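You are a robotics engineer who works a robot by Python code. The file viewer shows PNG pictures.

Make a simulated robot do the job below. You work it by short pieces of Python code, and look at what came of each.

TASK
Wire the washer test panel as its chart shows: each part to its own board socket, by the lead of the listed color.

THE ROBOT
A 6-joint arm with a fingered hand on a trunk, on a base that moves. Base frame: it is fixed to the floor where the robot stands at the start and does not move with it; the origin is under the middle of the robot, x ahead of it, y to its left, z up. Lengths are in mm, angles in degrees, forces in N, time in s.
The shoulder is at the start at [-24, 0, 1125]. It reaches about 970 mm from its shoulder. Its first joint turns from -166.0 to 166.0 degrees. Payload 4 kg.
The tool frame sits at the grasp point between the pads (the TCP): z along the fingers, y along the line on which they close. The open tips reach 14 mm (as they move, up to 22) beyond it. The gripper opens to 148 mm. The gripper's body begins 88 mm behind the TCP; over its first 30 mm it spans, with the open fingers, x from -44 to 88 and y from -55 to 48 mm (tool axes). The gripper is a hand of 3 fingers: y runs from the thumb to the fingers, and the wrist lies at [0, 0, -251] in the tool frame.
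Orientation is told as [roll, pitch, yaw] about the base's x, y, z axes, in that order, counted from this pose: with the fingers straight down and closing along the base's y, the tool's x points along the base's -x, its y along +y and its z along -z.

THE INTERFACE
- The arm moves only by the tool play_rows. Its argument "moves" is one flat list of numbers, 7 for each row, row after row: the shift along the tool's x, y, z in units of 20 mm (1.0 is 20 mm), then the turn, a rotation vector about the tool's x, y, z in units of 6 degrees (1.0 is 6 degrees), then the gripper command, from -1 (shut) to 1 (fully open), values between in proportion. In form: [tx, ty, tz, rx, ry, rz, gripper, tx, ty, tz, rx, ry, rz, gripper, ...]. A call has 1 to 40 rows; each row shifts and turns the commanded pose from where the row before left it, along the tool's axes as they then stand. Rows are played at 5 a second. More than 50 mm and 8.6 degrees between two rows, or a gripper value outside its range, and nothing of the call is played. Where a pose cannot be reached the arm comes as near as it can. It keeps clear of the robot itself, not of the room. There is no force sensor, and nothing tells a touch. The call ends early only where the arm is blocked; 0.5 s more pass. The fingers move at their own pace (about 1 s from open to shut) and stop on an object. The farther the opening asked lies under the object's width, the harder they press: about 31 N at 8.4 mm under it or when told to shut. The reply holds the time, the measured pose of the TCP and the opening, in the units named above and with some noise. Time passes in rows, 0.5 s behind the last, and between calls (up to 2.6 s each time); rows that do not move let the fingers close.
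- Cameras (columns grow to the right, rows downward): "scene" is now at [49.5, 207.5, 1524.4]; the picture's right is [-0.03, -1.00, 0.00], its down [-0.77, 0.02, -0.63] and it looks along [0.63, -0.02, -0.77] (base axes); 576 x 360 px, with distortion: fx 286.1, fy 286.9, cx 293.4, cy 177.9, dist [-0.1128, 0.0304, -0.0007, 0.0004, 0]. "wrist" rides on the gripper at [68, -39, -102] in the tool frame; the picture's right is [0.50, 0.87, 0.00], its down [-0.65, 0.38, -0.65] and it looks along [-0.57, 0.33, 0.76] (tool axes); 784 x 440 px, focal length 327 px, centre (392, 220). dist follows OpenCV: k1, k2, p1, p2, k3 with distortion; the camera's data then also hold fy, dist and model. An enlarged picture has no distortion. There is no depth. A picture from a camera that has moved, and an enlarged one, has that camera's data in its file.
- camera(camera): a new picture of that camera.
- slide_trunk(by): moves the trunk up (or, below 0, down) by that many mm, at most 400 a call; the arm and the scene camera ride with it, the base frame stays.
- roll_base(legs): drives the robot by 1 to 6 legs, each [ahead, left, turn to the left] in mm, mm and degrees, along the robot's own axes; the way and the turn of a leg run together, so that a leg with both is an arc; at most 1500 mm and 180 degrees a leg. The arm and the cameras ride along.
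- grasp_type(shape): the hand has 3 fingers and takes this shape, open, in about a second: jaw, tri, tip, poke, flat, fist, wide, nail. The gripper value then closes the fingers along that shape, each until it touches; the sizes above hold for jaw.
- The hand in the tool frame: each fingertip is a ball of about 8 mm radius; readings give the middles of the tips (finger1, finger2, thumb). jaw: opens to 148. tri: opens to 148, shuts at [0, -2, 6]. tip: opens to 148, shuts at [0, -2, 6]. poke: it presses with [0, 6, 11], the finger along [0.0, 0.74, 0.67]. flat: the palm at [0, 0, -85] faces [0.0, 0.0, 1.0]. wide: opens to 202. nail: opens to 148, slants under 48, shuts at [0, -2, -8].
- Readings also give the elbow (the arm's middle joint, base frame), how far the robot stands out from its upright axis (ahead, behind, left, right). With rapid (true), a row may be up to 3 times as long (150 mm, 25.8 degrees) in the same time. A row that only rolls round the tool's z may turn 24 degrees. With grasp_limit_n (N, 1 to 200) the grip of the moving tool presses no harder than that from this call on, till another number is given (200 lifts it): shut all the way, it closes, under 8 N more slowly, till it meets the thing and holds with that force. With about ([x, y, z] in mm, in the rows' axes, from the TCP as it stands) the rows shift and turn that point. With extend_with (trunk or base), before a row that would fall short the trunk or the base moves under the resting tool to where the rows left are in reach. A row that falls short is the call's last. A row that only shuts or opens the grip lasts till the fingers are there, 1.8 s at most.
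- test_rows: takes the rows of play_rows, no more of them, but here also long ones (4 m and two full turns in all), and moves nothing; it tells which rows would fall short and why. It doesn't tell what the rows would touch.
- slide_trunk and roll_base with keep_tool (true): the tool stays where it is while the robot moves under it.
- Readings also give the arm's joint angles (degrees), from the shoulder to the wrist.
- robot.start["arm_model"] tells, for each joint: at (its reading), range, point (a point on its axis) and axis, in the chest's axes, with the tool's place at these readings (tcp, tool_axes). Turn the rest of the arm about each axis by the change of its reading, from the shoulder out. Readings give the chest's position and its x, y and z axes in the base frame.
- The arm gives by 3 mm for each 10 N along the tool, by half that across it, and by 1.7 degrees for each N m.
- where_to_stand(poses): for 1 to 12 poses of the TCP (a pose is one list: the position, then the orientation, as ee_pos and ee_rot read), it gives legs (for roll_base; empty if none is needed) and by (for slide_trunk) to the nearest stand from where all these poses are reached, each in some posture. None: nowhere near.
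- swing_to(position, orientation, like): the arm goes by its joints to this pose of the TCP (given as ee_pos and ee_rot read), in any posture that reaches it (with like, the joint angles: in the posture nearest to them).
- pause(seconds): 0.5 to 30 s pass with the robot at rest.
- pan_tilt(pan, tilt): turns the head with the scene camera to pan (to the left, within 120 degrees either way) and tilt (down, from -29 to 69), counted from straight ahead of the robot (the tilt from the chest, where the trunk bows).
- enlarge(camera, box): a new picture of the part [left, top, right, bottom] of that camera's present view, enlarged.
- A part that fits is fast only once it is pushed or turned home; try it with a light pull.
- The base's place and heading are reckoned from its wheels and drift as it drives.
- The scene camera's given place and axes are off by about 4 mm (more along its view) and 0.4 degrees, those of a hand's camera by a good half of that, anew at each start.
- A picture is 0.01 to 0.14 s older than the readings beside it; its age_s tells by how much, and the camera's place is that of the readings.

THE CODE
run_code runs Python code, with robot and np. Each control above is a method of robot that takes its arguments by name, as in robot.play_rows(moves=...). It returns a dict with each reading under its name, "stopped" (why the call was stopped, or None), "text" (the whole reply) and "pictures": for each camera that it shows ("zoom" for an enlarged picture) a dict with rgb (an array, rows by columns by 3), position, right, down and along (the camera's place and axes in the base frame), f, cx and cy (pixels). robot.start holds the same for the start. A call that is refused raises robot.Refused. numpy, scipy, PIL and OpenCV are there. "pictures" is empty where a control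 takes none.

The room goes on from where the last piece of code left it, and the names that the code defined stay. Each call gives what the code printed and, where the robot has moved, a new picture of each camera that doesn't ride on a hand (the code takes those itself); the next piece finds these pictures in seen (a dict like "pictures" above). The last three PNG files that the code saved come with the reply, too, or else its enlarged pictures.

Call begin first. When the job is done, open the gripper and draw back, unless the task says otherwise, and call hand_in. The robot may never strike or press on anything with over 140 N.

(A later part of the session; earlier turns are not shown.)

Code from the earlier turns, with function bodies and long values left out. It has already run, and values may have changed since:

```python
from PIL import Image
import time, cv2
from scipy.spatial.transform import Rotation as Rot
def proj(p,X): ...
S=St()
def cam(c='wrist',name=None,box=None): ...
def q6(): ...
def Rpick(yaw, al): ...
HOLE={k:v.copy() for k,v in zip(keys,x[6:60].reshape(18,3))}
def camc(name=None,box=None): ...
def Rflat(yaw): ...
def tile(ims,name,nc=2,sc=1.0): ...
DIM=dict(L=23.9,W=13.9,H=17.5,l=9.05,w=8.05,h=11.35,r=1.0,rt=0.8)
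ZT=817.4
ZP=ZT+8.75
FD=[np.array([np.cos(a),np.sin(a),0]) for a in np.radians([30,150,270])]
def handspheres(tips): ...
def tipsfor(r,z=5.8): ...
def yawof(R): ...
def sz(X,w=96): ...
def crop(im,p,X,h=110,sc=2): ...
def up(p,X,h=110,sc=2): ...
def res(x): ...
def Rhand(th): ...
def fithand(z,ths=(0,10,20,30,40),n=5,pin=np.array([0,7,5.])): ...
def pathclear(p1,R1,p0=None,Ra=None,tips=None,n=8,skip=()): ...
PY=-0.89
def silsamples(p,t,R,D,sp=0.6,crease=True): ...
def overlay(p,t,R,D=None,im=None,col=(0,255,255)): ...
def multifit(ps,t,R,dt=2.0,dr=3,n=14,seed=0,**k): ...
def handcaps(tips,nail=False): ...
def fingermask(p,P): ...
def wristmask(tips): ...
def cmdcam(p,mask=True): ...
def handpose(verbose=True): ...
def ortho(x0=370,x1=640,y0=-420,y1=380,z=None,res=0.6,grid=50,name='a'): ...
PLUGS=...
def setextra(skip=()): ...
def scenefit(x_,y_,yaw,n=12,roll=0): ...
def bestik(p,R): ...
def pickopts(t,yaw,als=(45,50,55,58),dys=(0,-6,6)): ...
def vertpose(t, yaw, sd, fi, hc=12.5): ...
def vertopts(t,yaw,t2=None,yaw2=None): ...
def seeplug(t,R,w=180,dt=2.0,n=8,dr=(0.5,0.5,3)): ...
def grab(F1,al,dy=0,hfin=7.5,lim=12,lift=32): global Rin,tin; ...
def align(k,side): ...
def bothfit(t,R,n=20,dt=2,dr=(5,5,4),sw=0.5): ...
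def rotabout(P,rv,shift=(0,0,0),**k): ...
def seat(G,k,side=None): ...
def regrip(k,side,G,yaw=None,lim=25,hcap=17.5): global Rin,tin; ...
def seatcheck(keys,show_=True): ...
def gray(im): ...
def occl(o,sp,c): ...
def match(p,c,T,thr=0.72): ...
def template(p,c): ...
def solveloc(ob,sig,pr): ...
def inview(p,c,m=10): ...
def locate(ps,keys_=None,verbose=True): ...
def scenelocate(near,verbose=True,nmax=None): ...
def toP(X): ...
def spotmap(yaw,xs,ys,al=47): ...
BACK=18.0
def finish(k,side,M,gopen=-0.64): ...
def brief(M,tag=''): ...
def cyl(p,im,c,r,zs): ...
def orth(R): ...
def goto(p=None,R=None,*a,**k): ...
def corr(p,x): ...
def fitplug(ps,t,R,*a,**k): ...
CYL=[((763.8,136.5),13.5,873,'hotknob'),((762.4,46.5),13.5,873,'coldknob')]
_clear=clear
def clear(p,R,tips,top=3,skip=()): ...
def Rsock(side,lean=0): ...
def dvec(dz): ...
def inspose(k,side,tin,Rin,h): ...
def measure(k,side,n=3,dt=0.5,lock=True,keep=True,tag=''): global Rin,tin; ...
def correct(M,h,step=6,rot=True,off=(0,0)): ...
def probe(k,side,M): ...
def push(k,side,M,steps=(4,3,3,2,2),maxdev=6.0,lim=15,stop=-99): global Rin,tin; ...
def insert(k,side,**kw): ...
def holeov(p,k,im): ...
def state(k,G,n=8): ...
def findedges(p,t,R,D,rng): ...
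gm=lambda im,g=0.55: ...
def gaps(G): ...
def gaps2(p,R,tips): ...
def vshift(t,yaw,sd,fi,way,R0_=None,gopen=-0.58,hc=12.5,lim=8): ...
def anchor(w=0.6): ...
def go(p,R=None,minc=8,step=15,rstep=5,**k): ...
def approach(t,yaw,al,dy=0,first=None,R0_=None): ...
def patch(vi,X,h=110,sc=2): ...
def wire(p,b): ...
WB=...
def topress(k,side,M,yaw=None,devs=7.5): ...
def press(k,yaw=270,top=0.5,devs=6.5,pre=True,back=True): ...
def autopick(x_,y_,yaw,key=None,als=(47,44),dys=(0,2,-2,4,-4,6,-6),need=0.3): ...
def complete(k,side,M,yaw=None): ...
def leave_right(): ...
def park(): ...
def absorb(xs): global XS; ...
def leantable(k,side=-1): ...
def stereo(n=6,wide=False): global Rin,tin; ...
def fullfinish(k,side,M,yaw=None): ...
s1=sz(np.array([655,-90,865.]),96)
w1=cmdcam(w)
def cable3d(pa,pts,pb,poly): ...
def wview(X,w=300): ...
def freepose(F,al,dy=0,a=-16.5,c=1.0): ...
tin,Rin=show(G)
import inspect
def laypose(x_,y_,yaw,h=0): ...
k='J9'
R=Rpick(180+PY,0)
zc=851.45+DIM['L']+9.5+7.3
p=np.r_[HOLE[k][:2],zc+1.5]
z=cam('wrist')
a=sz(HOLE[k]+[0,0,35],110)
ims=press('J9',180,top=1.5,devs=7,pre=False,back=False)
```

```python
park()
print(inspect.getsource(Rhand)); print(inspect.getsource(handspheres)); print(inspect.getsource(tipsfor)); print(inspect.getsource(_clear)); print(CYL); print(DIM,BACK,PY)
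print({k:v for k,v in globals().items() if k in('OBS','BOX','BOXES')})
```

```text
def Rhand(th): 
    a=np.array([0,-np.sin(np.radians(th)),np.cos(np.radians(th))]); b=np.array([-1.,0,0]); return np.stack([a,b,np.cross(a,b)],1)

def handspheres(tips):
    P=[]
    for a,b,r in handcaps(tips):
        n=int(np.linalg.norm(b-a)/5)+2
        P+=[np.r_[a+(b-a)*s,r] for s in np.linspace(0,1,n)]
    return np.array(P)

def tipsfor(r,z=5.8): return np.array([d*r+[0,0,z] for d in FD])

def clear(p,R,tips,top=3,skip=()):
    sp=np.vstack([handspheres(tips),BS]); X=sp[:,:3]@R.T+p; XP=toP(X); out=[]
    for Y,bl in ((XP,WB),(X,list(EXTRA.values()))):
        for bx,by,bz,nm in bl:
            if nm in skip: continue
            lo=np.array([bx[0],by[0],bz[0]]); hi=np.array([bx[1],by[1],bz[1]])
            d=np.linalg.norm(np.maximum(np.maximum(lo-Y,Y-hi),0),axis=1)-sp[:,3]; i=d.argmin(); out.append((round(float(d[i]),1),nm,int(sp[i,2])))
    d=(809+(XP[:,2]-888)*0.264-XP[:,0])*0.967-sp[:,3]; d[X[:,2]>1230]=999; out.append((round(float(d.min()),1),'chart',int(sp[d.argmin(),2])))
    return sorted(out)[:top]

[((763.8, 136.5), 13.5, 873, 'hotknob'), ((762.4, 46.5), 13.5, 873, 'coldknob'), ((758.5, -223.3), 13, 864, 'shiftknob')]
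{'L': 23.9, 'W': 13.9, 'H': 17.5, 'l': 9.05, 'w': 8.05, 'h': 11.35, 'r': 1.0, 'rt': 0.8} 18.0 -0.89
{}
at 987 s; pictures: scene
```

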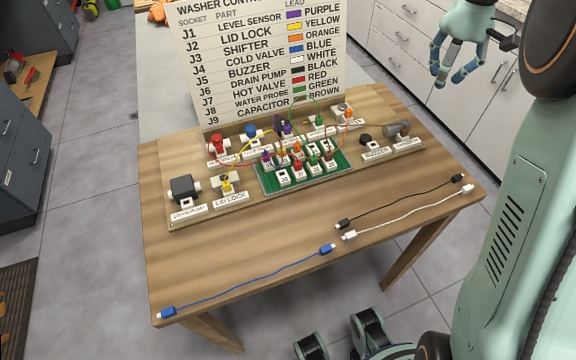

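```python
print(WB); print(FD)
Rx90=Rot.from_euler('x',90,degrees=True).as_matrix()
def widegrip(th,s=1):
    Rh=Rhand(th)@Rot.from_euler('x',90*s,degrees=True).as_matrix()
    ax=Rhand(th)[:,0]; nz=Rhand(th)[:,2]
    return np.array([0,5.,4.5])+ax*15.5-nz*1.0,Rh
tipsW=np.array([[14,5,4.8],[-14,5,4.8],[0,-9,4.]]); tipsN=np.array([[12,4.5,4.8],[-12,4.5,4.8],[0,-8.5,3.5]])
for k in ('cold','drain'):
  for th in (20,27):
    t_,Rh=widegrip(th)
    for side in (1,-1):
        p,R=inspose(k,side,t_,Rh,-9)
        if R[0,2]>0: print(k,th,side,p.round(),R[:,2].round(2),clear(p,R,tipsW,5),np.round(bestik(p,R)))
    t_=np.array([0,5.,4.5])+Rhand(th)[:,0]*15.5-Rhand(th)[:,2]*3.5
    for side in (1,-1):
        p,R=inspose(k,side,t_,Rhand(th),-9); print('   narrow',k,th,side,clear(p,R,tipsN,3))
a=sz(np.array([680,120,880.]),120); Image.fromarray(cv2.resize(a['rgb'],None,fx=2,fy=2,interpolation=cv2.INTER_CUBIC)).save('a.png')
```

```text
[((380, 862), (-415, 357), (700, 817.4), 'table'), ((563, 850), (-378, 298), (817.4, 828), 'panel'), ((570, 692), (-158, 74), (828, 831.7), 'board'), ((694, 714), (-265, 180), (828, 843.6), 'labels'), ((574, 594), (105, 287), (828, 843.6), 'labelsL'), ((574, 594), (-372, -188), (828, 843.9), 'labelsR'), ((738, 782), (-66, -22), (828, 852), 'level'), ((756, 764), (-48, -40), (828, 862), 'nub'), ((745, 770), (-165, -100), (828, 850), 'water'), ((623, 660), (110, 186), (828, 853), 'lid'), ((623, 655), (-246, -214), (828, 845), 'buzz'), ((790, 830), (-270, 165), (828, 850), 'rail'), ((np.float64(632.0886212691044), np.float64(669.0886212691044)), (np.float64(25.06622193697624), np.float64(51.06622193697624)), (828, 851.5), 'J1'), ((np.float64(632.0794336807313), np.float64(669.0794336807313)), (np.float64(-14.984763951343544), np.float64(11.015236048656456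)), (828, 851.5), 'J2'), ((np.float64(632.0246532594248), np.float64(669.0246532594248)), (np.float64(-54.95468192966811), np.float64(-28.954681929668112)), (828, 851.5), 'J3'), ((np.float64(632.0435236436069), np.float64(669.0435236436069)), (np.float64(-94.96154272848793), np.float64(-68.96154272848793)), (828, 851.5), 'J4'), ((np.float64(632.0881926316677), np.float64(669.0881926316677)), (np.float64(-134.9503016664053), np.float64(-108.9503016664053)), (828, 851.5), 'J5'), ((np.float64(578.0581258607966), np.float64(615.0581258607966)), (np.float64(5.862156150039777), np.float64(31.862156150039777)), (828, 851.5), 'J6'), ((np.float64(578.0657025262581), np.float64(615.0657025262581)), (np.float64(-34.15377443453677), np.float64(-8.153774434536768)), (828, 851.5), 'J7'), ((np.float64(578.0646533639294), np.float64(615.0646533639294)), (np.float64(-74.17713943772931), np.float64(-48.17713943772931)), (828, 851.5), 'J8'), ((np.float64(578.0950311399347), np.float64(615.0950311399347)), (np.float64(-114.1913231329993), np.float64(-88.1913231329993)), (828, 851.5), 'J9'), ((np.float64(715.0889721763378), np.float64(738.0889721763378)), (np.float64(124.0291090834094), np.float64(150.0291090834094)), (828, 851.5), 'hot'), ((np.float64(715.0868690895386), np.float64(738.0868690895386)), (np.float64(34.03846545467572), np.float64(60.03846545467572)), (828, 851.5), 'cold'), ((np.float64(715.0190371768182), np.float64(738.0190371768182)), (np.float64(-55.983051018077354), np.float64(-29.983051018077354)), (828, 851.5), 'level'), ((np.float64(715.0181470429737), np.float64(738.0181470429737)), (np.float64(-145.9404648550015), np.float64(-119.9404648550015)), (828, 851.5), 'water'), ((np.float64(594.9534082869632), np.float64(617.9534082869632)), (np.float64(135.90682823816962),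 np.float64(161.90682823816962)), (828, 851.5), 'lid'), ((np.float64(595.1136016864552), np.float64(618.1136016864552)), (np.float64(-338.707801314821), np.float64(-312.707801314821)), (828, 851.5), 'cap'), ((np.float64(714.8620469031158), np.float64(737.8620469031158)), (np.float64(-235.8014214461748), np.float64(-209.8014214461748)), (828, 851.5), 'shift'), ((np.float64(595.165774178116), np.float64(618.165774178116)), (np.float64(-244.11252787890297), np.float64(-218.11252787890297)), (828, 851.5), 'buzz'), ((np.float64(595.1420962129637), np.float64(618.1420962129637)), (np.float64(230.76818872967357), np.float64(256.76818872967357)), (828, 851.5), 'drain'), ((624, 669), (217, 270), (828, 868), 'motor'), ((635, 657), (203, 284), (828, 857), 'nozzle'), ((744, 781), (-250, -197), (828, 857), 'shiftbox'), ((625, 657), (-368, -295), (828, 854), 'capc'), ((632, 650), (-368, -295), (828, 860.5), 'capc')]
[array([0.87, 0.5 , 0.  ]), array([-0.87,  0.5 ,  0.  ]), array([-0., -1.,  0.])]
cold 20 1 [721.  47. 869.] [ 0.34 -0.01 -0.94] [(-0.4, 'cold', 5), (0.2, 'PJ1', -37), (6.7, 'labels', 5), (13.8, 'coldknob', 6), (22.3, 'panel', 5)] [-10.  20.  96. -10.  33.  18.]
   narrow cold 20 1 [(-9.2, 'coldknob', 0), (0.3, 'chart', -110), (0.7, 'cold', 5)]
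   narrow cold 20 -1 [(-9.2, 'coldknob', 0), (0.7, 'cold', 5), (9.8, 'Plevel', -37)]
cold 27 1 [720.  47. 869.] [ 0.45 -0.01 -0.89] [(-7.2, 'PJ1', -37), (-2.4, 'cold', 5), (4.9, 'labels', 5), (13.6, 'coldknob', 6), (17.4, 'J1', -27)] [-10.  18. 103. -18.  22.  26.]
   narrow cold 27 1 [(-9.1, 'coldknob', 0), (-2.5, 'chart', -110), (-1.2, 'cold', 5)]
   narrow cold 27 -1 [(-9.1, 'coldknob', 0), (-1.2, 'cold', 5), (4.4, 'Plevel', -37)]
drain 20 1 [604. 244. 870.] [ 0.34 -0.01 -0.94] [(-0.4, 'drain', 5), (5.5, 'motor', 2), (6.7, 'labelsL', 5), (18.4, 'nozzle', 6), (22.3, 'panel', 5)] [-37.  18. 104. -32.  37.  61.]
   narrow drain 20 1 [(-9.0, 'motor', 2), (0.7, 'drain', 5), (6.1, 'nozzle', 6)]
   narrow drain 20 -1 [(-9.0, 'motor', 2), (0.7, 'drain', 5), (6.1, 'nozzle', 6)]
drain 27 1 [603. 244. 869.] [ 0.45 -0.01 -0.89] [(-2.4, 'drain', 5), (5.0, 'labelsL', 5), (5.9, 'motor', 6), (18.3, 'nozzle', 6), (20.6, 'panel', 5)] [-39.  16. 110. -49.  32.  77.]
   narrow drain 27 1 [(-8.8, 'motor', 2), (-1.2, 'drain', 5), (6.2, 'nozzle', 6)]
   narrow drain 27 -1 [(-8.8, 'motor', 2), (-1.2, 'drain', 5), (6.2, 'nozzle', 6)]
at 987 s; pictures: a.png
```

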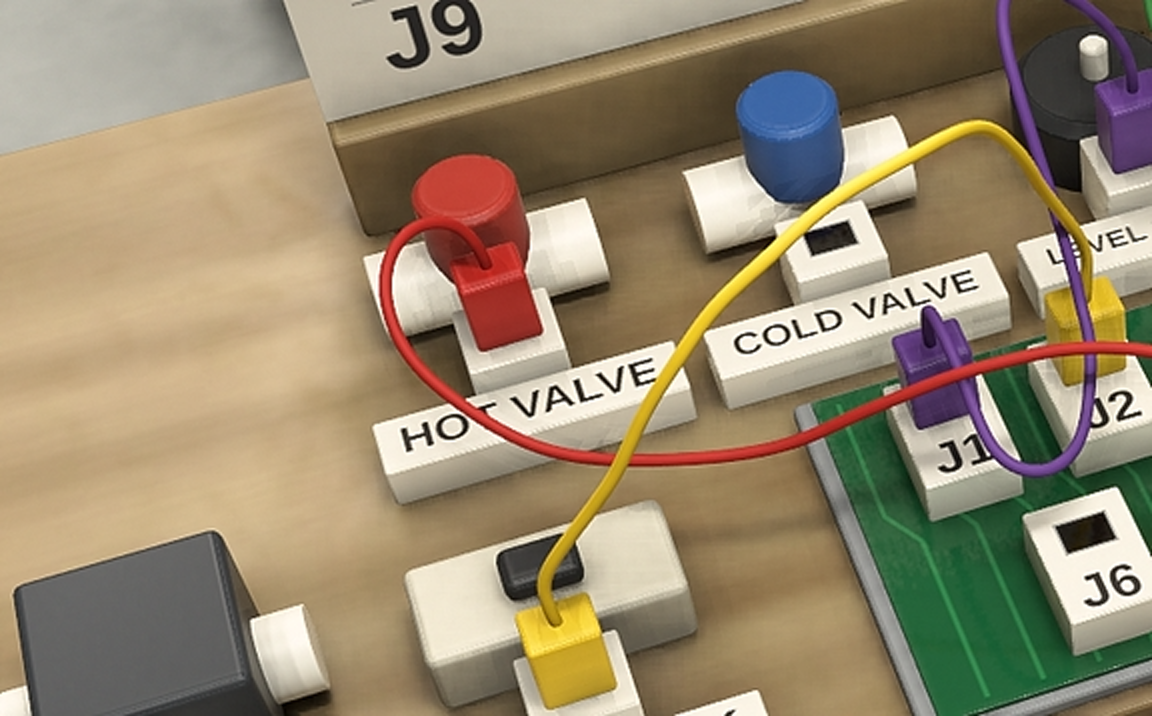

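```python
for k,side in (('cold',-1),('drain',-1),('drain',1)):
  for extra in (0,3):
    th=27; t_=np.array([-0.2,0.8,19.5])+Rhand(th)[:,0]*extra
    for ln in (0,4,7,10):
        S.lean=ln; row=[]
        for d in (2,3,4,5,6):
            p,R=inspose(k,side,t_,Rhand(th),-d); c=clear(p,R,tipsN,1)[0]; row.append((c[0],c[1][:5]))
        print(k,side,extra,ln,row)
S.lean=0
```

```text
cold -1 0 0 [(-4.8, 'coldk'), (-5.3, 'coldk'), (-5.7, 'coldk'), (-6.1, 'coldk'), (-7.0, 'coldk')]
cold -1 0 4 [(-2.6, 'coldk'), (-3.2, 'coldk'), (-3.7, 'coldk'), (-4.0, 'coldk'), (-4.9, 'coldk')]
cold -1 0 7 [(-1.0, 'coldk'), (-1.6, 'coldk'), (-2.2, 'coldk'), (-2.6, 'coldk'), (-3.3, 'coldk')]
cold -1 0 10 [(0.6, 'coldk'), (-0.0, 'coldk'), (-0.6, 'coldk'), (-1.1, 'coldk'), (-1.7, 'coldk')]
cold -1 3 0 [(-2.6, 'coldk'), (-3.4, 'coldk'), (-4.2, 'coldk'), (-4.8, 'coldk'), (-5.3, 'coldk')]
cold -1 3 4 [(-0.5, 'coldk'), (-1.3, 'coldk'), (-2.0, 'coldk'), (-2.6, 'coldk'), (-3.2, 'coldk')]
cold -1 3 7 [(1.2, 'coldk'), (0.4, 'coldk'), (-0.3, 'coldk'), (-1.0, 'coldk'), (-1.6, 'coldk')]
cold -1 3 10 [(2.7, 'coldk'), (2.0, 'coldk'), (1.3, 'coldk'), (0.6, 'coldk'), (-0.1, 'coldk')]
drain -1 0 0 [(-4.8, 'motor'), (-5.5, 'motor'), (-6.2, 'motor'), (-6.7, 'motor'), (-7.0, 'motor')]
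drain -1 0 4 [(-3.0, 'motor'), (-3.8, 'motor'), (-4.5, 'motor'), (-5.1, 'motor'), (-5.5, 'motor')]
drain -1 0 7 [(-1.7, 'motor'), (-2.5, 'motor'), (-3.2, 'motor'), (-3.8, 'motor'), (-4.3, 'motor')]
drain -1 0 10 [(-0.4, 'motor'), (-1.2, 'motor'), (-1.9, 'motor'), (-2.6, 'motor'), (-3.2, 'motor')]
drain -1 3 0 [(-2.1, 'motor'), (-3.0, 'motor'), (-3.9, 'motor'), (-4.8, 'motor'), (-5.5, 'motor')]
drain -1 3 4 [(-0.5, 'motor'), (-1.4, 'motor'), (-2.2, 'motor'), (-3.0, 'motor'), (-3.8, 'motor')]
drain -1 3 7 [(0.8, 'motor'), (-0.1, 'motor'), (-1.0, 'motor'), (-1.8, 'motor'), (-2.5, 'motor')]
drain -1 3 10 [(2.0, 'motor'), (1.2, 'motor'), (0.3, 'motor'), (-0.5, 'motor'), (-1.3, 'motor')]
drain 1 0 0 [(-5.0, 'motor'), (-5.8, 'motor'), (-6.5, 'motor'), (-7.1, 'motor'), (-7.4, 'motor')]
drain 1 0 4 [(-3.3, 'motor'), (-4.1, 'motor'), (-4.8, 'motor'), (-5.4, 'motor'), (-5.9, 'motor')]
drain 1 0 7 [(-2.0, 'motor'), (-2.8, 'motor'), (-3.5, 'motor'), (-4.2, 'motor'), (-4.7, 'motor')]
drain 1 0 10 [(-0.7, 'motor'), (-1.5, 'motor'), (-2.2, 'motor'), (-2.9, 'motor'), (-3.5, 'motor')]
drain 1 3 0 [(-2.3, 'motor'), (-3.2, 'motor'), (-4.1, 'motor'), (-5.0, 'motor'), (-5.8, 'motor')]
drain 1 3 4 [(-0.7, 'motor'), (-1.6, 'motor'), (-2.4, 'motor'), (-3.3, 'motor'), (-4.1, 'motor')]
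drain 1 3 7 [(0.6, 'motor'), (-0.3, 'motor'), (-1.2, 'motor'), (-2.0, 'motor'), (-2.8, 'motor')]
drain 1 3 10 [(1.9, 'motor'), (1.0, 'motor'), (0.1, 'motor'), (-0.7, 'motor'), (-1.5, 'motor')]
at 987 s; pictures: none, as the robot has not moved
```

```python
goto(g=-0.6)
go([640,-290,1010],Rpick(90,45),step=30,rstep=7)
w1=cmdcam(camc(None,None)) if False else cam('wrist')
s1=sz(np.array([660,-30,910.]),150)
tile([w1['rgb'],cv2.resize(s1['rgb'],None,fx=1.25,fy=1.25,interpolation=cv2.INTER_CUBIC)],'a',2,1.0)
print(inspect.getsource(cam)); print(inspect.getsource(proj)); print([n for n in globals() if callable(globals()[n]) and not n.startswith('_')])
```

```text
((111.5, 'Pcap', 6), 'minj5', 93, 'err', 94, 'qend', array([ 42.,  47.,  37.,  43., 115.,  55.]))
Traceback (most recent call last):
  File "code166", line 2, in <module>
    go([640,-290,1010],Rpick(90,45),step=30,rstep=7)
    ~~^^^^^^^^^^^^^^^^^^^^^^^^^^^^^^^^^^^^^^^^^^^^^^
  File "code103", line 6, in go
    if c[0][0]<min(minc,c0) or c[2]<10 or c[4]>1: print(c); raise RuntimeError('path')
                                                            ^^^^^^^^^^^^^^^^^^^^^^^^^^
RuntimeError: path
at 988 s; pictures: scene
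```

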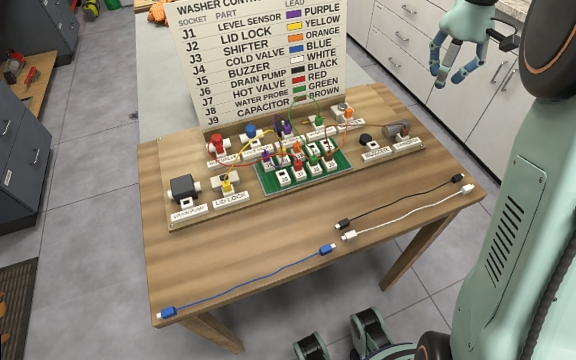

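```python
goto(g=0.6)
Rv=Rsock(-1)@Rhand(20).T
go([690,-190,1010],Rv,step=30,rstep=7)
w1=camc(None,None) if False else cam('wrist')
s1=sz(np.array([660,-30,910.]),150)
tile([w1['rgb'],cv2.resize(s1['rgb'],None,fx=1.25,fy=1.25,interpolation=cv2.INTER_CUBIC)],'a',2,1.0)
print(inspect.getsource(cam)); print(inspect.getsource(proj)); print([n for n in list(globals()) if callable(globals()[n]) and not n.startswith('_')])
```

```text
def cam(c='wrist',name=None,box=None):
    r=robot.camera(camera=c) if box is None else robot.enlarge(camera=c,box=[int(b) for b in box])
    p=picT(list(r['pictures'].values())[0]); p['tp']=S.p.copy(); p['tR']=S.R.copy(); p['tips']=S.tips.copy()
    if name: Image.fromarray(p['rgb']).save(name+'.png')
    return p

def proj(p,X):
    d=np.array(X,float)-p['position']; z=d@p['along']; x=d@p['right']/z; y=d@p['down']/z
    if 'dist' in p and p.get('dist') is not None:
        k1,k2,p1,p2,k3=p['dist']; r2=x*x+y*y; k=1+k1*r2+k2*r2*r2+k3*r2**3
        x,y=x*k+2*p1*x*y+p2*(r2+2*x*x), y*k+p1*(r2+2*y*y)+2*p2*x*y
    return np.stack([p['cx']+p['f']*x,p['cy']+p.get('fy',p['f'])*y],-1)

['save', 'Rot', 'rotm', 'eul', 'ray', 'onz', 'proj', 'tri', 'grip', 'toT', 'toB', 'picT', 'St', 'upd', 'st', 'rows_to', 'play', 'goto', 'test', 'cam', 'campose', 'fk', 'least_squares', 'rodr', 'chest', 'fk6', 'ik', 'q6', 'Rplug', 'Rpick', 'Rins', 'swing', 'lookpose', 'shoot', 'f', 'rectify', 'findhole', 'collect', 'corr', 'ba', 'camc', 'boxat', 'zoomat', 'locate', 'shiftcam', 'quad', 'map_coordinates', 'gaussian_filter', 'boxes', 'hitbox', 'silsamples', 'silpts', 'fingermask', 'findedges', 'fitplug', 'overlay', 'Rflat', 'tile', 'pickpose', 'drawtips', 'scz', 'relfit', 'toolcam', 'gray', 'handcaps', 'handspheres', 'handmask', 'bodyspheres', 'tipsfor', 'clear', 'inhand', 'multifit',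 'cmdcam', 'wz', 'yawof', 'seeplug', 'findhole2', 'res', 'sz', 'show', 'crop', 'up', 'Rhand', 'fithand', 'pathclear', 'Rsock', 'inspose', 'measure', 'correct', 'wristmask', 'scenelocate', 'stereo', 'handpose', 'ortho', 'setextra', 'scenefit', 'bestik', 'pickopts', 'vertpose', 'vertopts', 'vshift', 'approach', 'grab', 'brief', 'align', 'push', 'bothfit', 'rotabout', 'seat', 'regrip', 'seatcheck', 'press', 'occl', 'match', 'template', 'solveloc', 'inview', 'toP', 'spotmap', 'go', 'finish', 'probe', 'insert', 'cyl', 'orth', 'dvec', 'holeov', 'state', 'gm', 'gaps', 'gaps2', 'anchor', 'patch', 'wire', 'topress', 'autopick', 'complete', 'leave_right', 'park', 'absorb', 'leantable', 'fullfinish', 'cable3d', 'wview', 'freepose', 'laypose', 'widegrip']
at 991 s; pictures: scene, a.png
```

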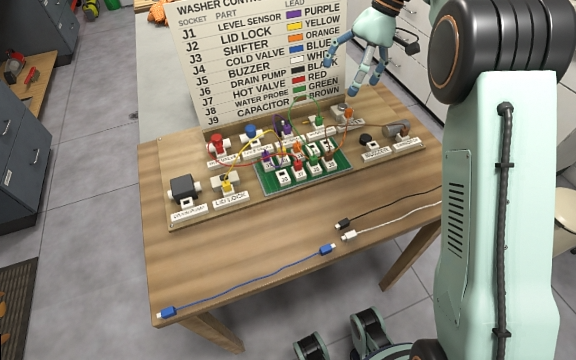

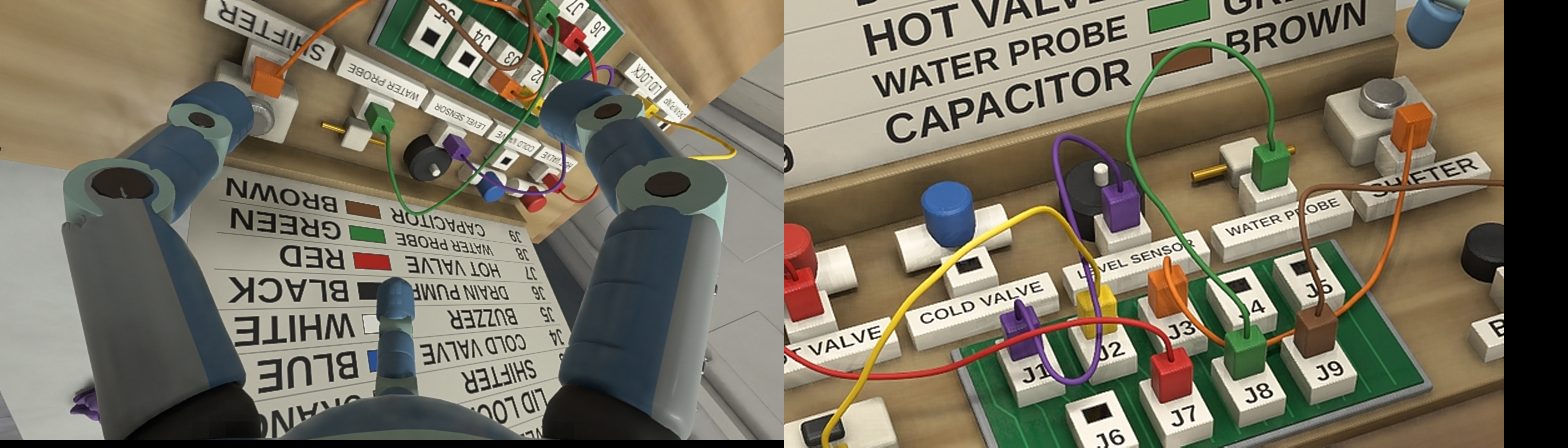

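```python
goto(g=1)
def wfull():
    pt,Rt,ok=handpose(False); out=[]
    p=camc(None,None); p['cp']=pt; p['cR']=Rt; p=cmdcam(p); sp=handspheres(S.tips); sp[:,:3]=sp[:,:3]@Rt.T+pt; p['mask']=sp; return p
VW=[wfull()]
go([650,-110,1030],Rsock(-1)@Rhand(10).T,step=30,rstep=7); VW.append(wfull())
go([600,40,1030],Rpick(215,0),step=30,rstep=7); VW.append(wfull())
go([600,140,1030],Rpick(150,0),step=30,rstep=7); VW.append(wfull())
tile([v['rgb'] for v in VW],'a',2,1.0)
```

```text
at 997 s; pictures: scene, a.png
```

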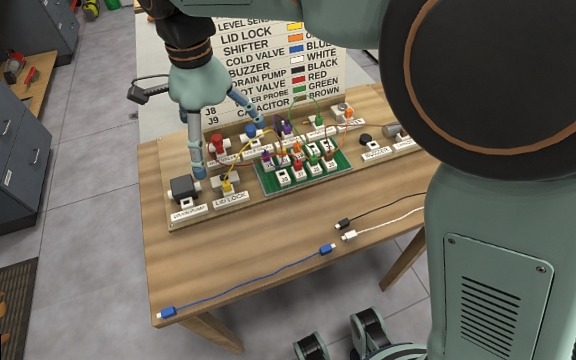

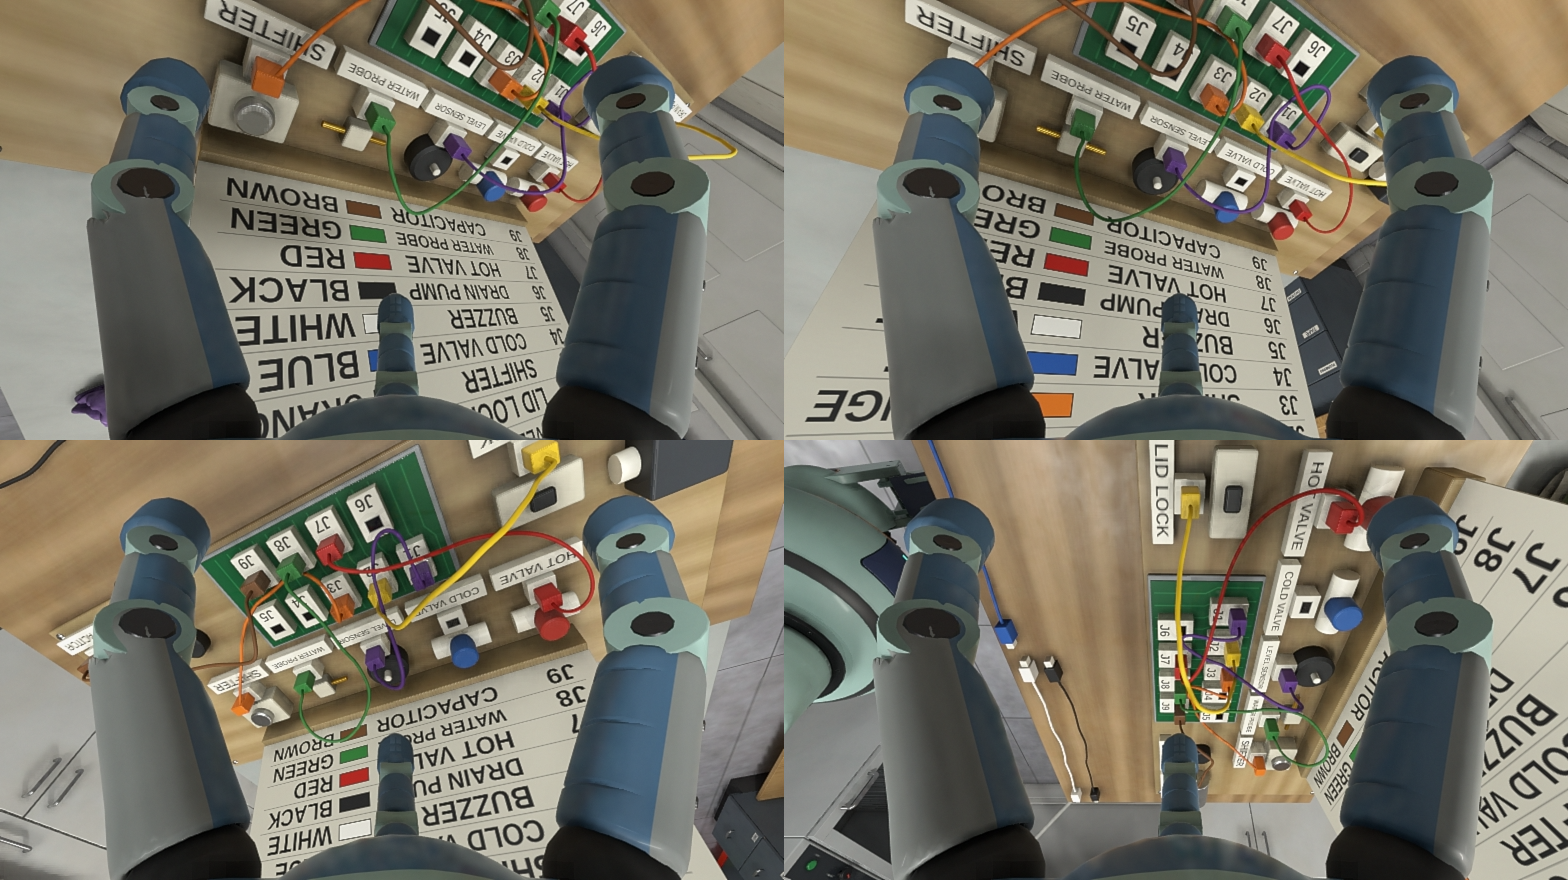

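```python
import io,contextlib
def c3(ps,pb,poly,off):
    pts=[((u-784)/1.25,v/1.25) for u,v in ps]; poly=[(u-off[0],v-off[1]) for u,v in poly]
    with contextlib.redirect_stdout(io.StringIO()): o=cable3d(s1,pts,pb,poly)
    return np.round(o).astype(int).tolist()
print('green',c3([(1240,300),(1210,268),(1170,225),(1140,170),(1137,110),(1165,55),(1200,44),(1245,70),(1270,120)],VW[1],[(1236,28),(1243,60),(1238,100),(1205,155),(1165,203),(1120,220),(1090,205),(1078,165),(1083,128)],(784,0)))
print('yellow',c3([(1085,245),(1060,215),(1040,209),(990,238),(920,290),(880,350),(850,410)],VW[2],[(380,593),(390,620),(402,626),(440,595),(500,535),(550,480),(553,462),(543,455)],(0,440)))
print('red',c3([(1155,332),(1100,321),(1030,333),(950,362),(880,378),(820,372),(790,352)],VW[3],[(1180,680),(1205,680),(1215,630),(1228,560),(1260,510),(1310,490),(1350,497),(1360,515)],(784,440)))
print('purple',c3([(1095,155),(1068,135),(1056,165),(1075,220),(1097,290),(1098,350),(1070,384),(1040,350),(1030,315)],VW[1],[(1175,160),(1195,190),(1225,210),(1255,205),(1268,170),(1275,120),(1295,92),(1320,88),(1328,105),(1305,128),(1282,135)],(784,0)))
print('brown',c3([(1308,260),(1303,205),(1320,186),(1400,187)],VW[1],[(1193,10),(1200,40),(1180,72),(1150,70),(1100,30),(1062,0)],(784,0)))
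```

```text
green [[610, -60, 896], [627, -52, 905], [662, -45, 906], [704, -45, 908], [831, -93, 837], [766, -86, 924], [738, -93, 949], [745, -123, 919], [640, -85, 977]]
yellow [[657, 5, 914], [625, 24, 970], [630, 31, 972], [620, 57, 973], [602, 93, 973], [611, 114, 935], [594, 135, 923]]
red [[612, -16, 890], [602, 15, 921], [633, 41, 892], [637, 81, 883], [828, 101, 669], [734, 140, 797], [651, 151, 907]]
purple [[722, -27, 909], [715, -11, 933], [731, -8, 902], [744, -21, 846], [622, 9, 919], [605, 16, 897], [623, 26, 857], [626, 39, 886], [666, 32, 868]]
brown [[612, -97, 907], [630, -101, 927], [638, -114, 928], [634, -159, 915]]
at 997 s; pictures: none, as the robot has not moved
```

```python
goto(g=-0.64)
go([520,60,1040],Rpick(210,10),step=30,rstep=7)
setextra(skip=('bR',)); pickopts(np.array([404,-11.6,ZP]),-89.5,als=(47,),dys=(0,4,-4))
print(pathclear([440,120,1000],Rpick(270,30)))
```

```text
47 0 [(19.8, 'wL', 7), (31.1, 'kL', 7), (106.7, 'panel', -36)] [-39.  16. 132. -45.  68. -15.]
47 4 [(19.8, 'wL', 7), (30.8, 'kL', 7), (111.0, 'panel', -36)] [-40.  15. 134. -48.  67. -15.]
47 -4 [(19.8, 'wL', 7), (31.3, 'kL', 7), (102.6, 'panel', -36)] [-38.  16. 130. -43.  69. -15.]
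((160.1, 'Plid', -5), 'minj5', 84, 'err', 0, 'qend', array([-46.,   2., 108., -28.,  86., -35.]))
at 1003 s; pictures: scene
```

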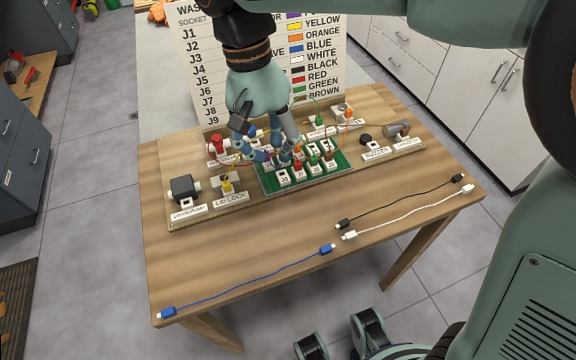

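```python
G=autopick(404,-11.6,-89.5,'bR')
print(tin,Rin)
```

```text
scenefit [404.02 -11.53 826.15] [  1.22  -1.13 -89.42] 114.1 187
grip ((19.9, 'wL', 7), 47, 0)
plug [405.02 -14.65 825.01] d [ 1.   -3.12 -1.14] rpy [ -0.19  -0.19 -89.16] 106.0 132
plug [404.56 -14.35 825.65] d [-0.46  0.3   0.64] rpy [ -0.15  -0.17 -89.41] 107.1 148
closed 14.9 [ 12.4   4.1   5.2 -13.1   5.    4.7   0.5 -15.1   4.4]
lifted 12.7 [ 12.4   4.1   5.2 -12.1   4.2   5.2   0.5 -10.    4. ]
 inhand t [-0.72  0.07 20.55] axis [-0.02 -0.47  0.88] theta 28.2 thin [-1.    0.01 -0.01] 52.2 65
[-0.72  0.07 20.55] [[-0.02 -1.   -0.  ]
 [-0.47  0.01 -0.88]
 [ 0.88 -0.01 -0.47]]
at 1013 s; pictures: scene, a.png
```

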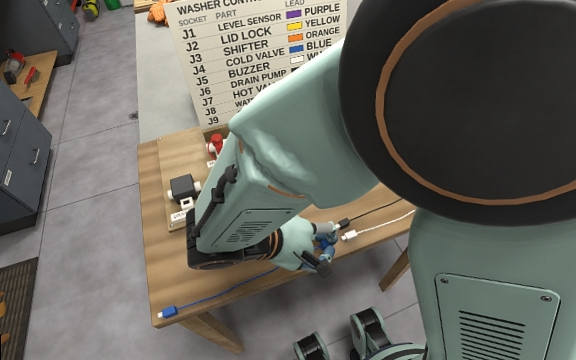

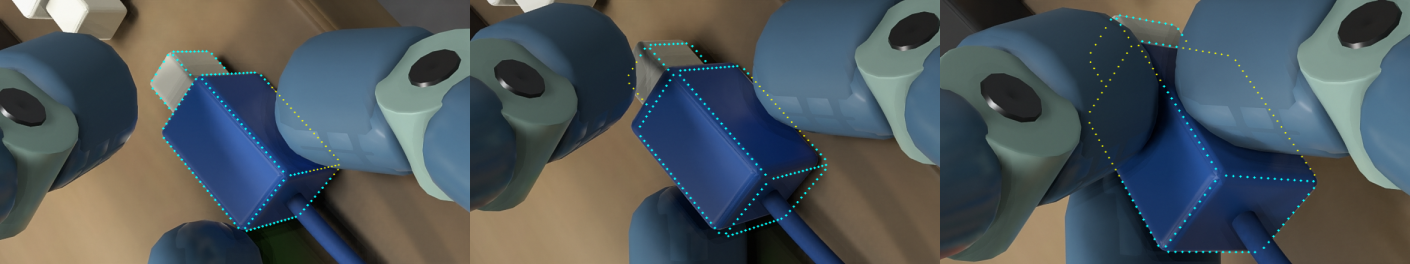

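```python
go([470,-30,872],step=12)
go([490,-215,872],step=15)
R2=Rsock(-1)@Rin.T
go([510,-170,915],Rpick(270,10),step=15,rstep=6)
go([545,-125,925],R2,step=15,rstep=6)
print(S.w,S.tips.ravel())
ims=stereo()
tile(ims,'a',2,0.7)
```

```text
12.5 [ 12.2   4.5   4.6 -11.8   4.1   4.8   0.5 -10.    4. ]
stereo [-0.13  0.73 20.17] axis [ -3.31 -46.74  88.34] thin [-99.94   2.69  -2.33] 78.6 135 [0.02 0.03 0.02] n 6
at 1023 s; pictures: scene, a.png
```

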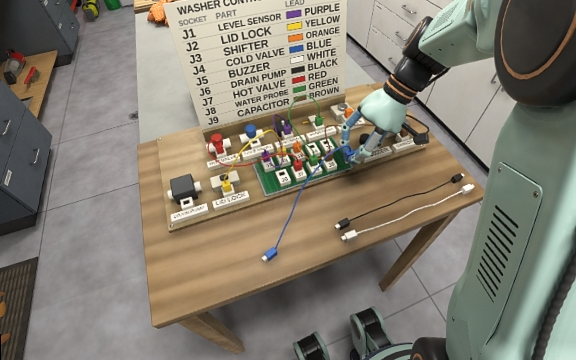

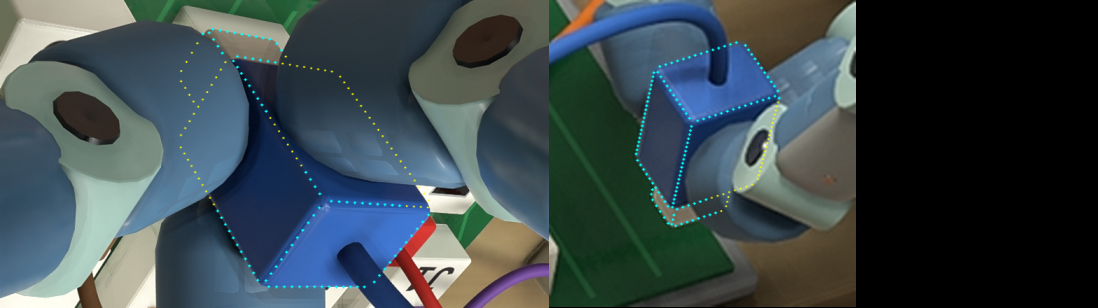

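```python
p,R=inspose('J4',-1,tin,Rin,14); print(p,clear(*inspose('J4',-1,tin,Rin,-9),S.tips,4))
go([570,-90,950],R,step=15); go([p[0]+4,p[1]+4,950],R,step=15); go(p+[2,2,22],R,step=10)
a=sz(np.array([620,-50,900.]),150)
tile([cv2.resize(a['rgb'],None,fx=1.3,fy=1.3,interpolation=cv2.INTER_CUBIC),cam('wrist')['rgb']],'a',2,1.0)
```

```text
[656.93 -92.05 891.98] [(-1.5, 'J4', 5), (0.4, 'J5', 1), (13.5, 'PJ9', -7), (15.0, 'PJ8', -7)]
at 1027 s; pictures: scene, a.png
```

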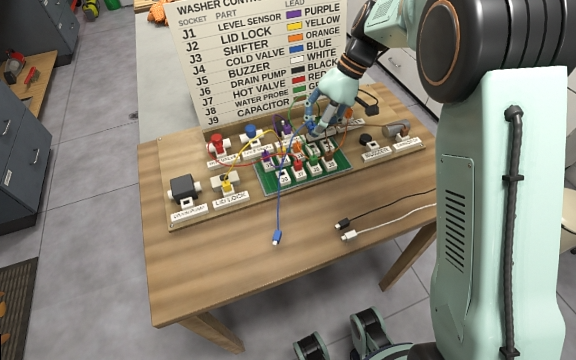

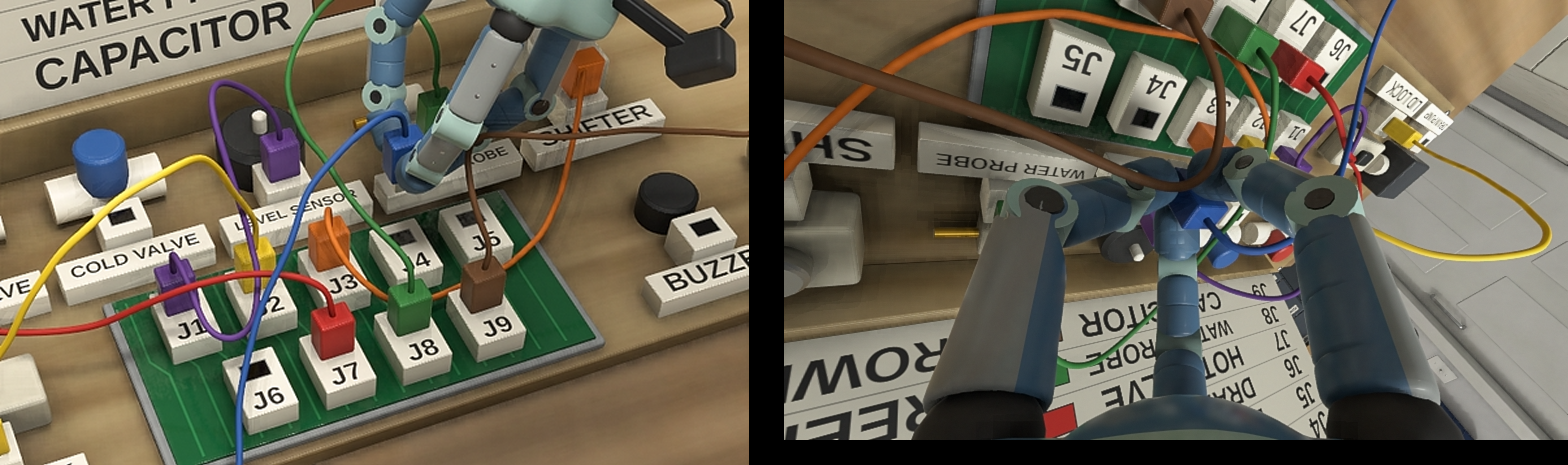

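```python
go(p,R,step=6,minc=3)
M=measure('J4',-1)
a=sz(np.array([620,-120,890.]),130)
tile([cv2.resize(a['rgb'],None,fx=1.3,fy=1.3,interpolation=cv2.INTER_CUBIC),cam('wrist')['rgb']],'a',2,1.0)
```

```text
tip [-0.2 -0.5 14. ] rot [-0.  0. -0.] bz -0.1 q 38 n 9
at 1028 s; pictures: scene, a.png
```

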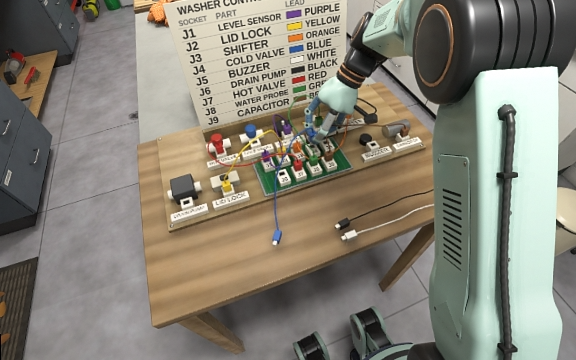

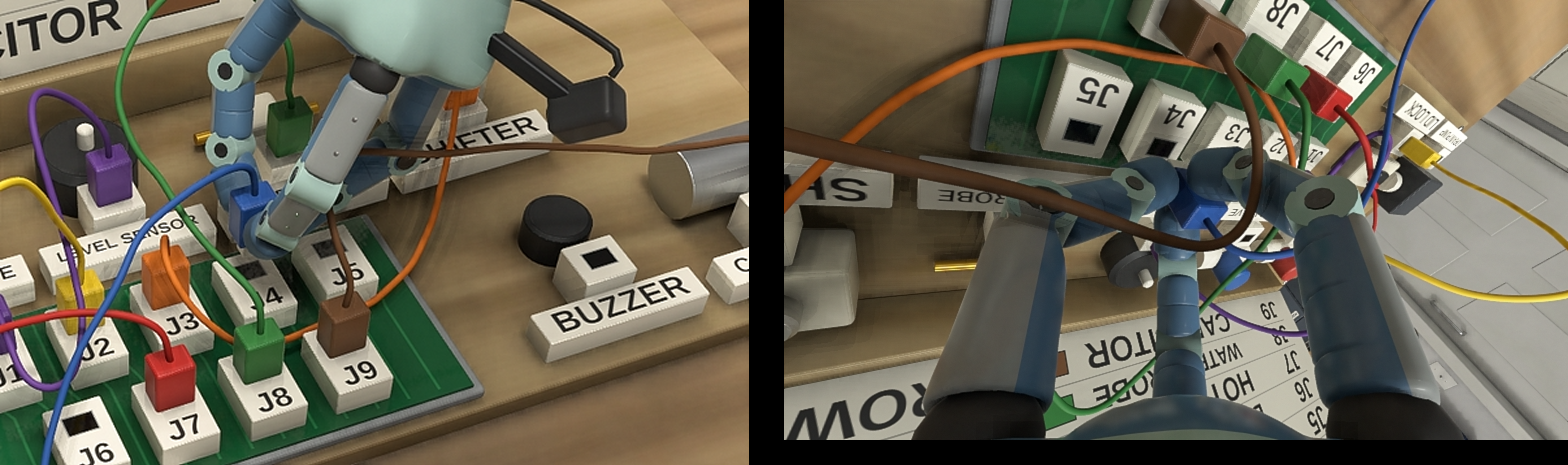

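```python
M=insert('J4',-1)
a=sz(np.array([640,-90,880.]),96)
tile([M['im'],a['rgb']],'a',2,0.9)
```

```text
tip [-0.2 -0.4 14. ] rot [ 0.  0. -0.] bz -0.1 q 40 n 9
 tip [-0.4 -0.4  8.1] rot [ 0.  0. -0.] bz 0.1 q 44 n 5
 tip [-0.   0.5  2.8] rot [0. 0. 0.] bz 0.3 q 48 n 5
 tip [-0.4 -0.3  2.3] rot [0. 0. 0.] bz 0.2 q 49 n 5
probe tip [ 0.1 -0.7 -1.7] rot [ 0.  0. -0.] bz 1.4 q 24 n 3
push tip [-0.7  0.7 -3.9] rot [4. 2. 1.] bz 2.5 q 38 n 4
push tip [-0.7  1.3 -5.4] rot [5. 2. 1.] bz 3.4 q 37 n 4
push tip [-0.4  1.1 -7.9] rot [5. 1. 1.] bz 3.8 q 33 n 5
push tip [ 0.   0.8 -8.3] rot [ 4. -0. -0.] bz 5.1 q 35 n 5
home dev 4.9 slip [-0.16  2.03 -0.89]
at 1034 s; pictures: scene, a.png
```

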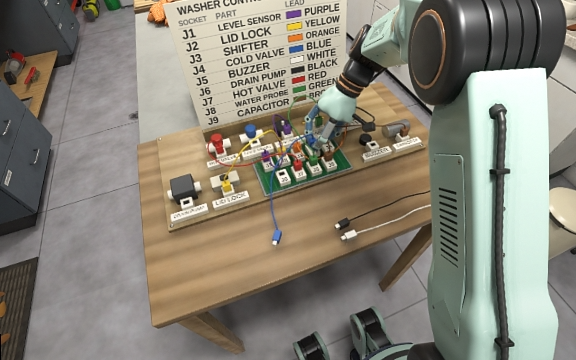

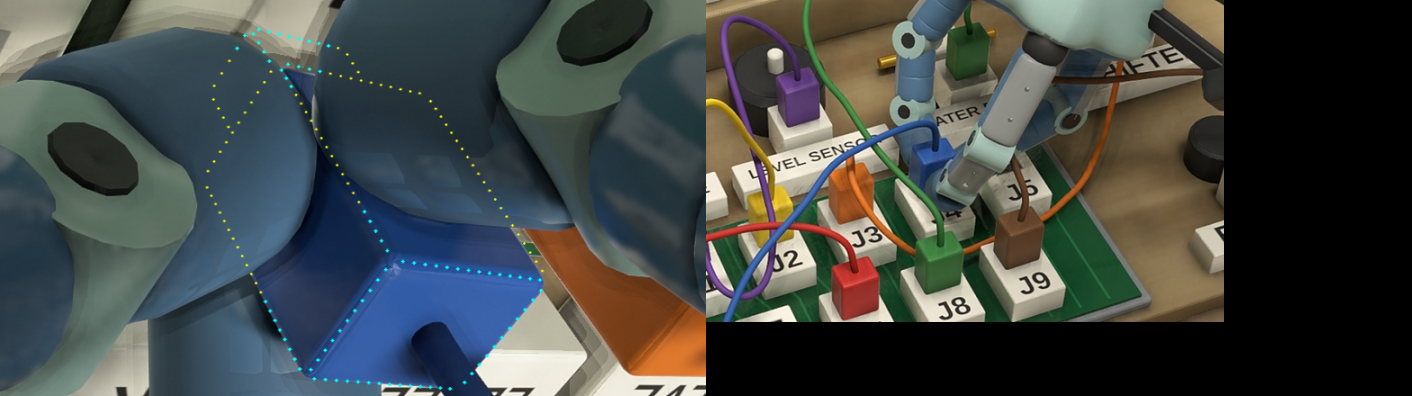

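```python
def pulltest(k,side,M,d=2.5):
    goto(S.cp+[0,0,M['dev']],step=2,quiet=True); pa,_,_=handpose(False)
    goto(S.cp+[0,0,d],step=1.5,quiet=True); M2=measure(k,side,lock=False,keep=False,tag='pull'); print('hand rose',round(M2['pt'][2]-pa[2],2),'of',d)
    goto(S.cp+[0,0,-d],step=1.5,quiet=True); M['dev']=0.5; return M2
M2=pulltest('J4',-1,M)
if M2['e'][2]<-6.5:
    ims=topress('J4',-1,M); tile(ims,'a',3,0.6)
```

```text
pull tip [-0.1  0.5 -8.3] rot [ 1. -0.  0.] bz -1.1 q 37 n 4
hand rose 0.69 of 2.5
press (height,dev) [(2.4, 3.8), (0.4, 4.7), (-0.0, 7.3), (-0.1, 8.3)] w 2.9
J4 seat [0.42 0.05 0.22] [-0.11 -2.69 -1.49] 38.0 66
at 1050 s; pictures: scene, a.png
```

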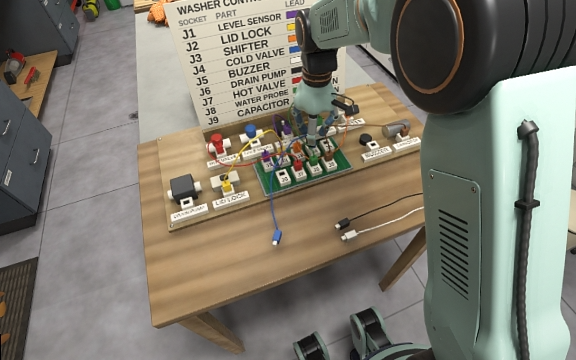

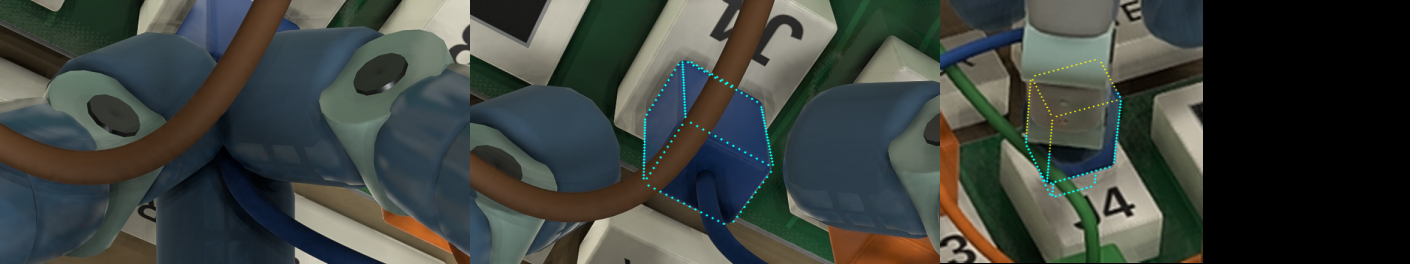

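```python
goto(S.cp+[0,0,25],step=8); goto(S.cp+[0,-10,60],step=15); anchor(); PLUGS.pop('bL',None); setextra(); park()
o=ortho(380,780,-200,300,res=0.55); ims=seatcheck(['J4','J9','J8'])
```

```text
J4 seat [0.01 0.03 0.51] [-1.41 -3.36  0.28] 65.4 137
J9 seat [ 0.02  0.04 -0.05] [-0.88 -0.36  2.89] 63.4 142
J8 seat [-0.    0.    0.66] [ 0.22 -2.73  0.9 ] 73.7 142
at 1055 s; pictures: scene, a.png
```

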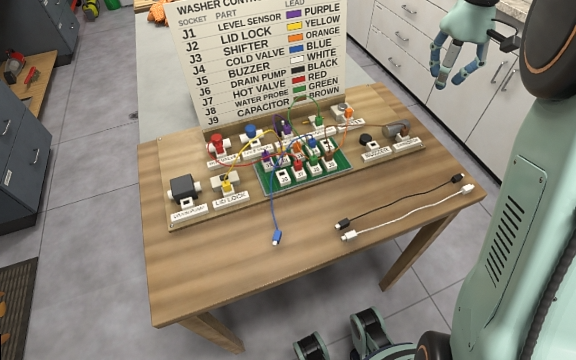

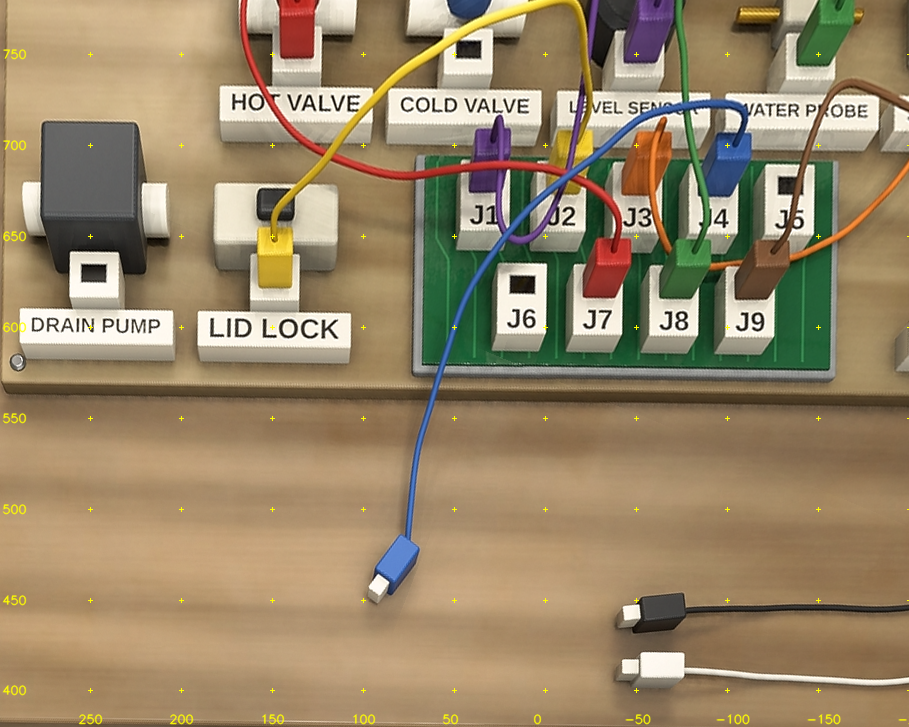

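```python
F=scenefit(458,89,145); yw=yawof(F['R'])
for hd in (yw-90,yw+90):
    R=Rpick(hd,30); p=F['t']+[0,0,20]; print(hd,clear(p,R,tipsfor(8),3),bestik(p,R),pathclear(p+[0,0,100],R))
print(q6())
tile([F['im']],'a',1)
```

```text
scenefit [459.56  89.55 826.15] [ -0.75  -1.25 143.3 ] 107.7 180
53.30097637132056 [(9.7, 'table', 7), (76.0, 'kL', -41), (86.9, 'panel', -6)] None ((105.4, 'table', 8), 'minj5', 33, 'err', 299, 'qend', array([  -6.,  -20.,  140.,   39.,   33., -172.]))
233.30097637132056 [(9.7, 'table', 7), (56.4, 'panel', -36), (59.3, 'labelsL', -36)] [-29.77  19.   109.35 -17.8   70.94 -12.38] ((105.4, 'table', 8), 'minj5', 73, 'err', 0, 'qend', array([-31.,  10., 104., -16.,  85., -16.]))
[ 38.9  14.2  73.7   7.5  83.2 -99.5]
at 1055 s; pictures: a.png
```

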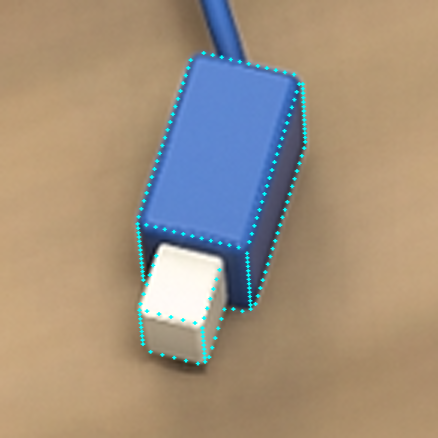

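```python
def tippose(t,yaw,hd,al,u,h,drag):
    # two side fingertips over the plug's top; u: lateral place of the ball centres along drag heading, h: height of ball centres over the table
    R=Rpick(hd,al); c=(S.tips[0]+S.tips[1])/2 if S.g<-0.95 else np.array([0,4.,5.8]); c=np.array([0,c[1]+1.1,c[2]+1.5])
    P=np.array([t[0],t[1],ZT+h])-Rflat(yaw)[:,0]*12+Rflat(drag)[:,0]*u
    return P-R@c,R
t0=F['t'].copy(); hd=yw+90; drag=yw-90
goto(g=-0.5); p,R=tippose(t0,yw,hd,33,3.5,27.7,drag)
go(p+[0,0,110],R,step=30,rstep=7); go(p+[0,0,22],R,step=15)
F1=seeplug(t0,Rflat(yw),dt=2.5,n=12); tile([F1['im']],'a',1)
```

```text
plug [458.68  87.55 825.11] d [-0.88 -1.99 -1.04] rpy [ -0.18  -0.32 143.1 ] 70.8 92
at 1060 s; pictures: scene, a.png
```

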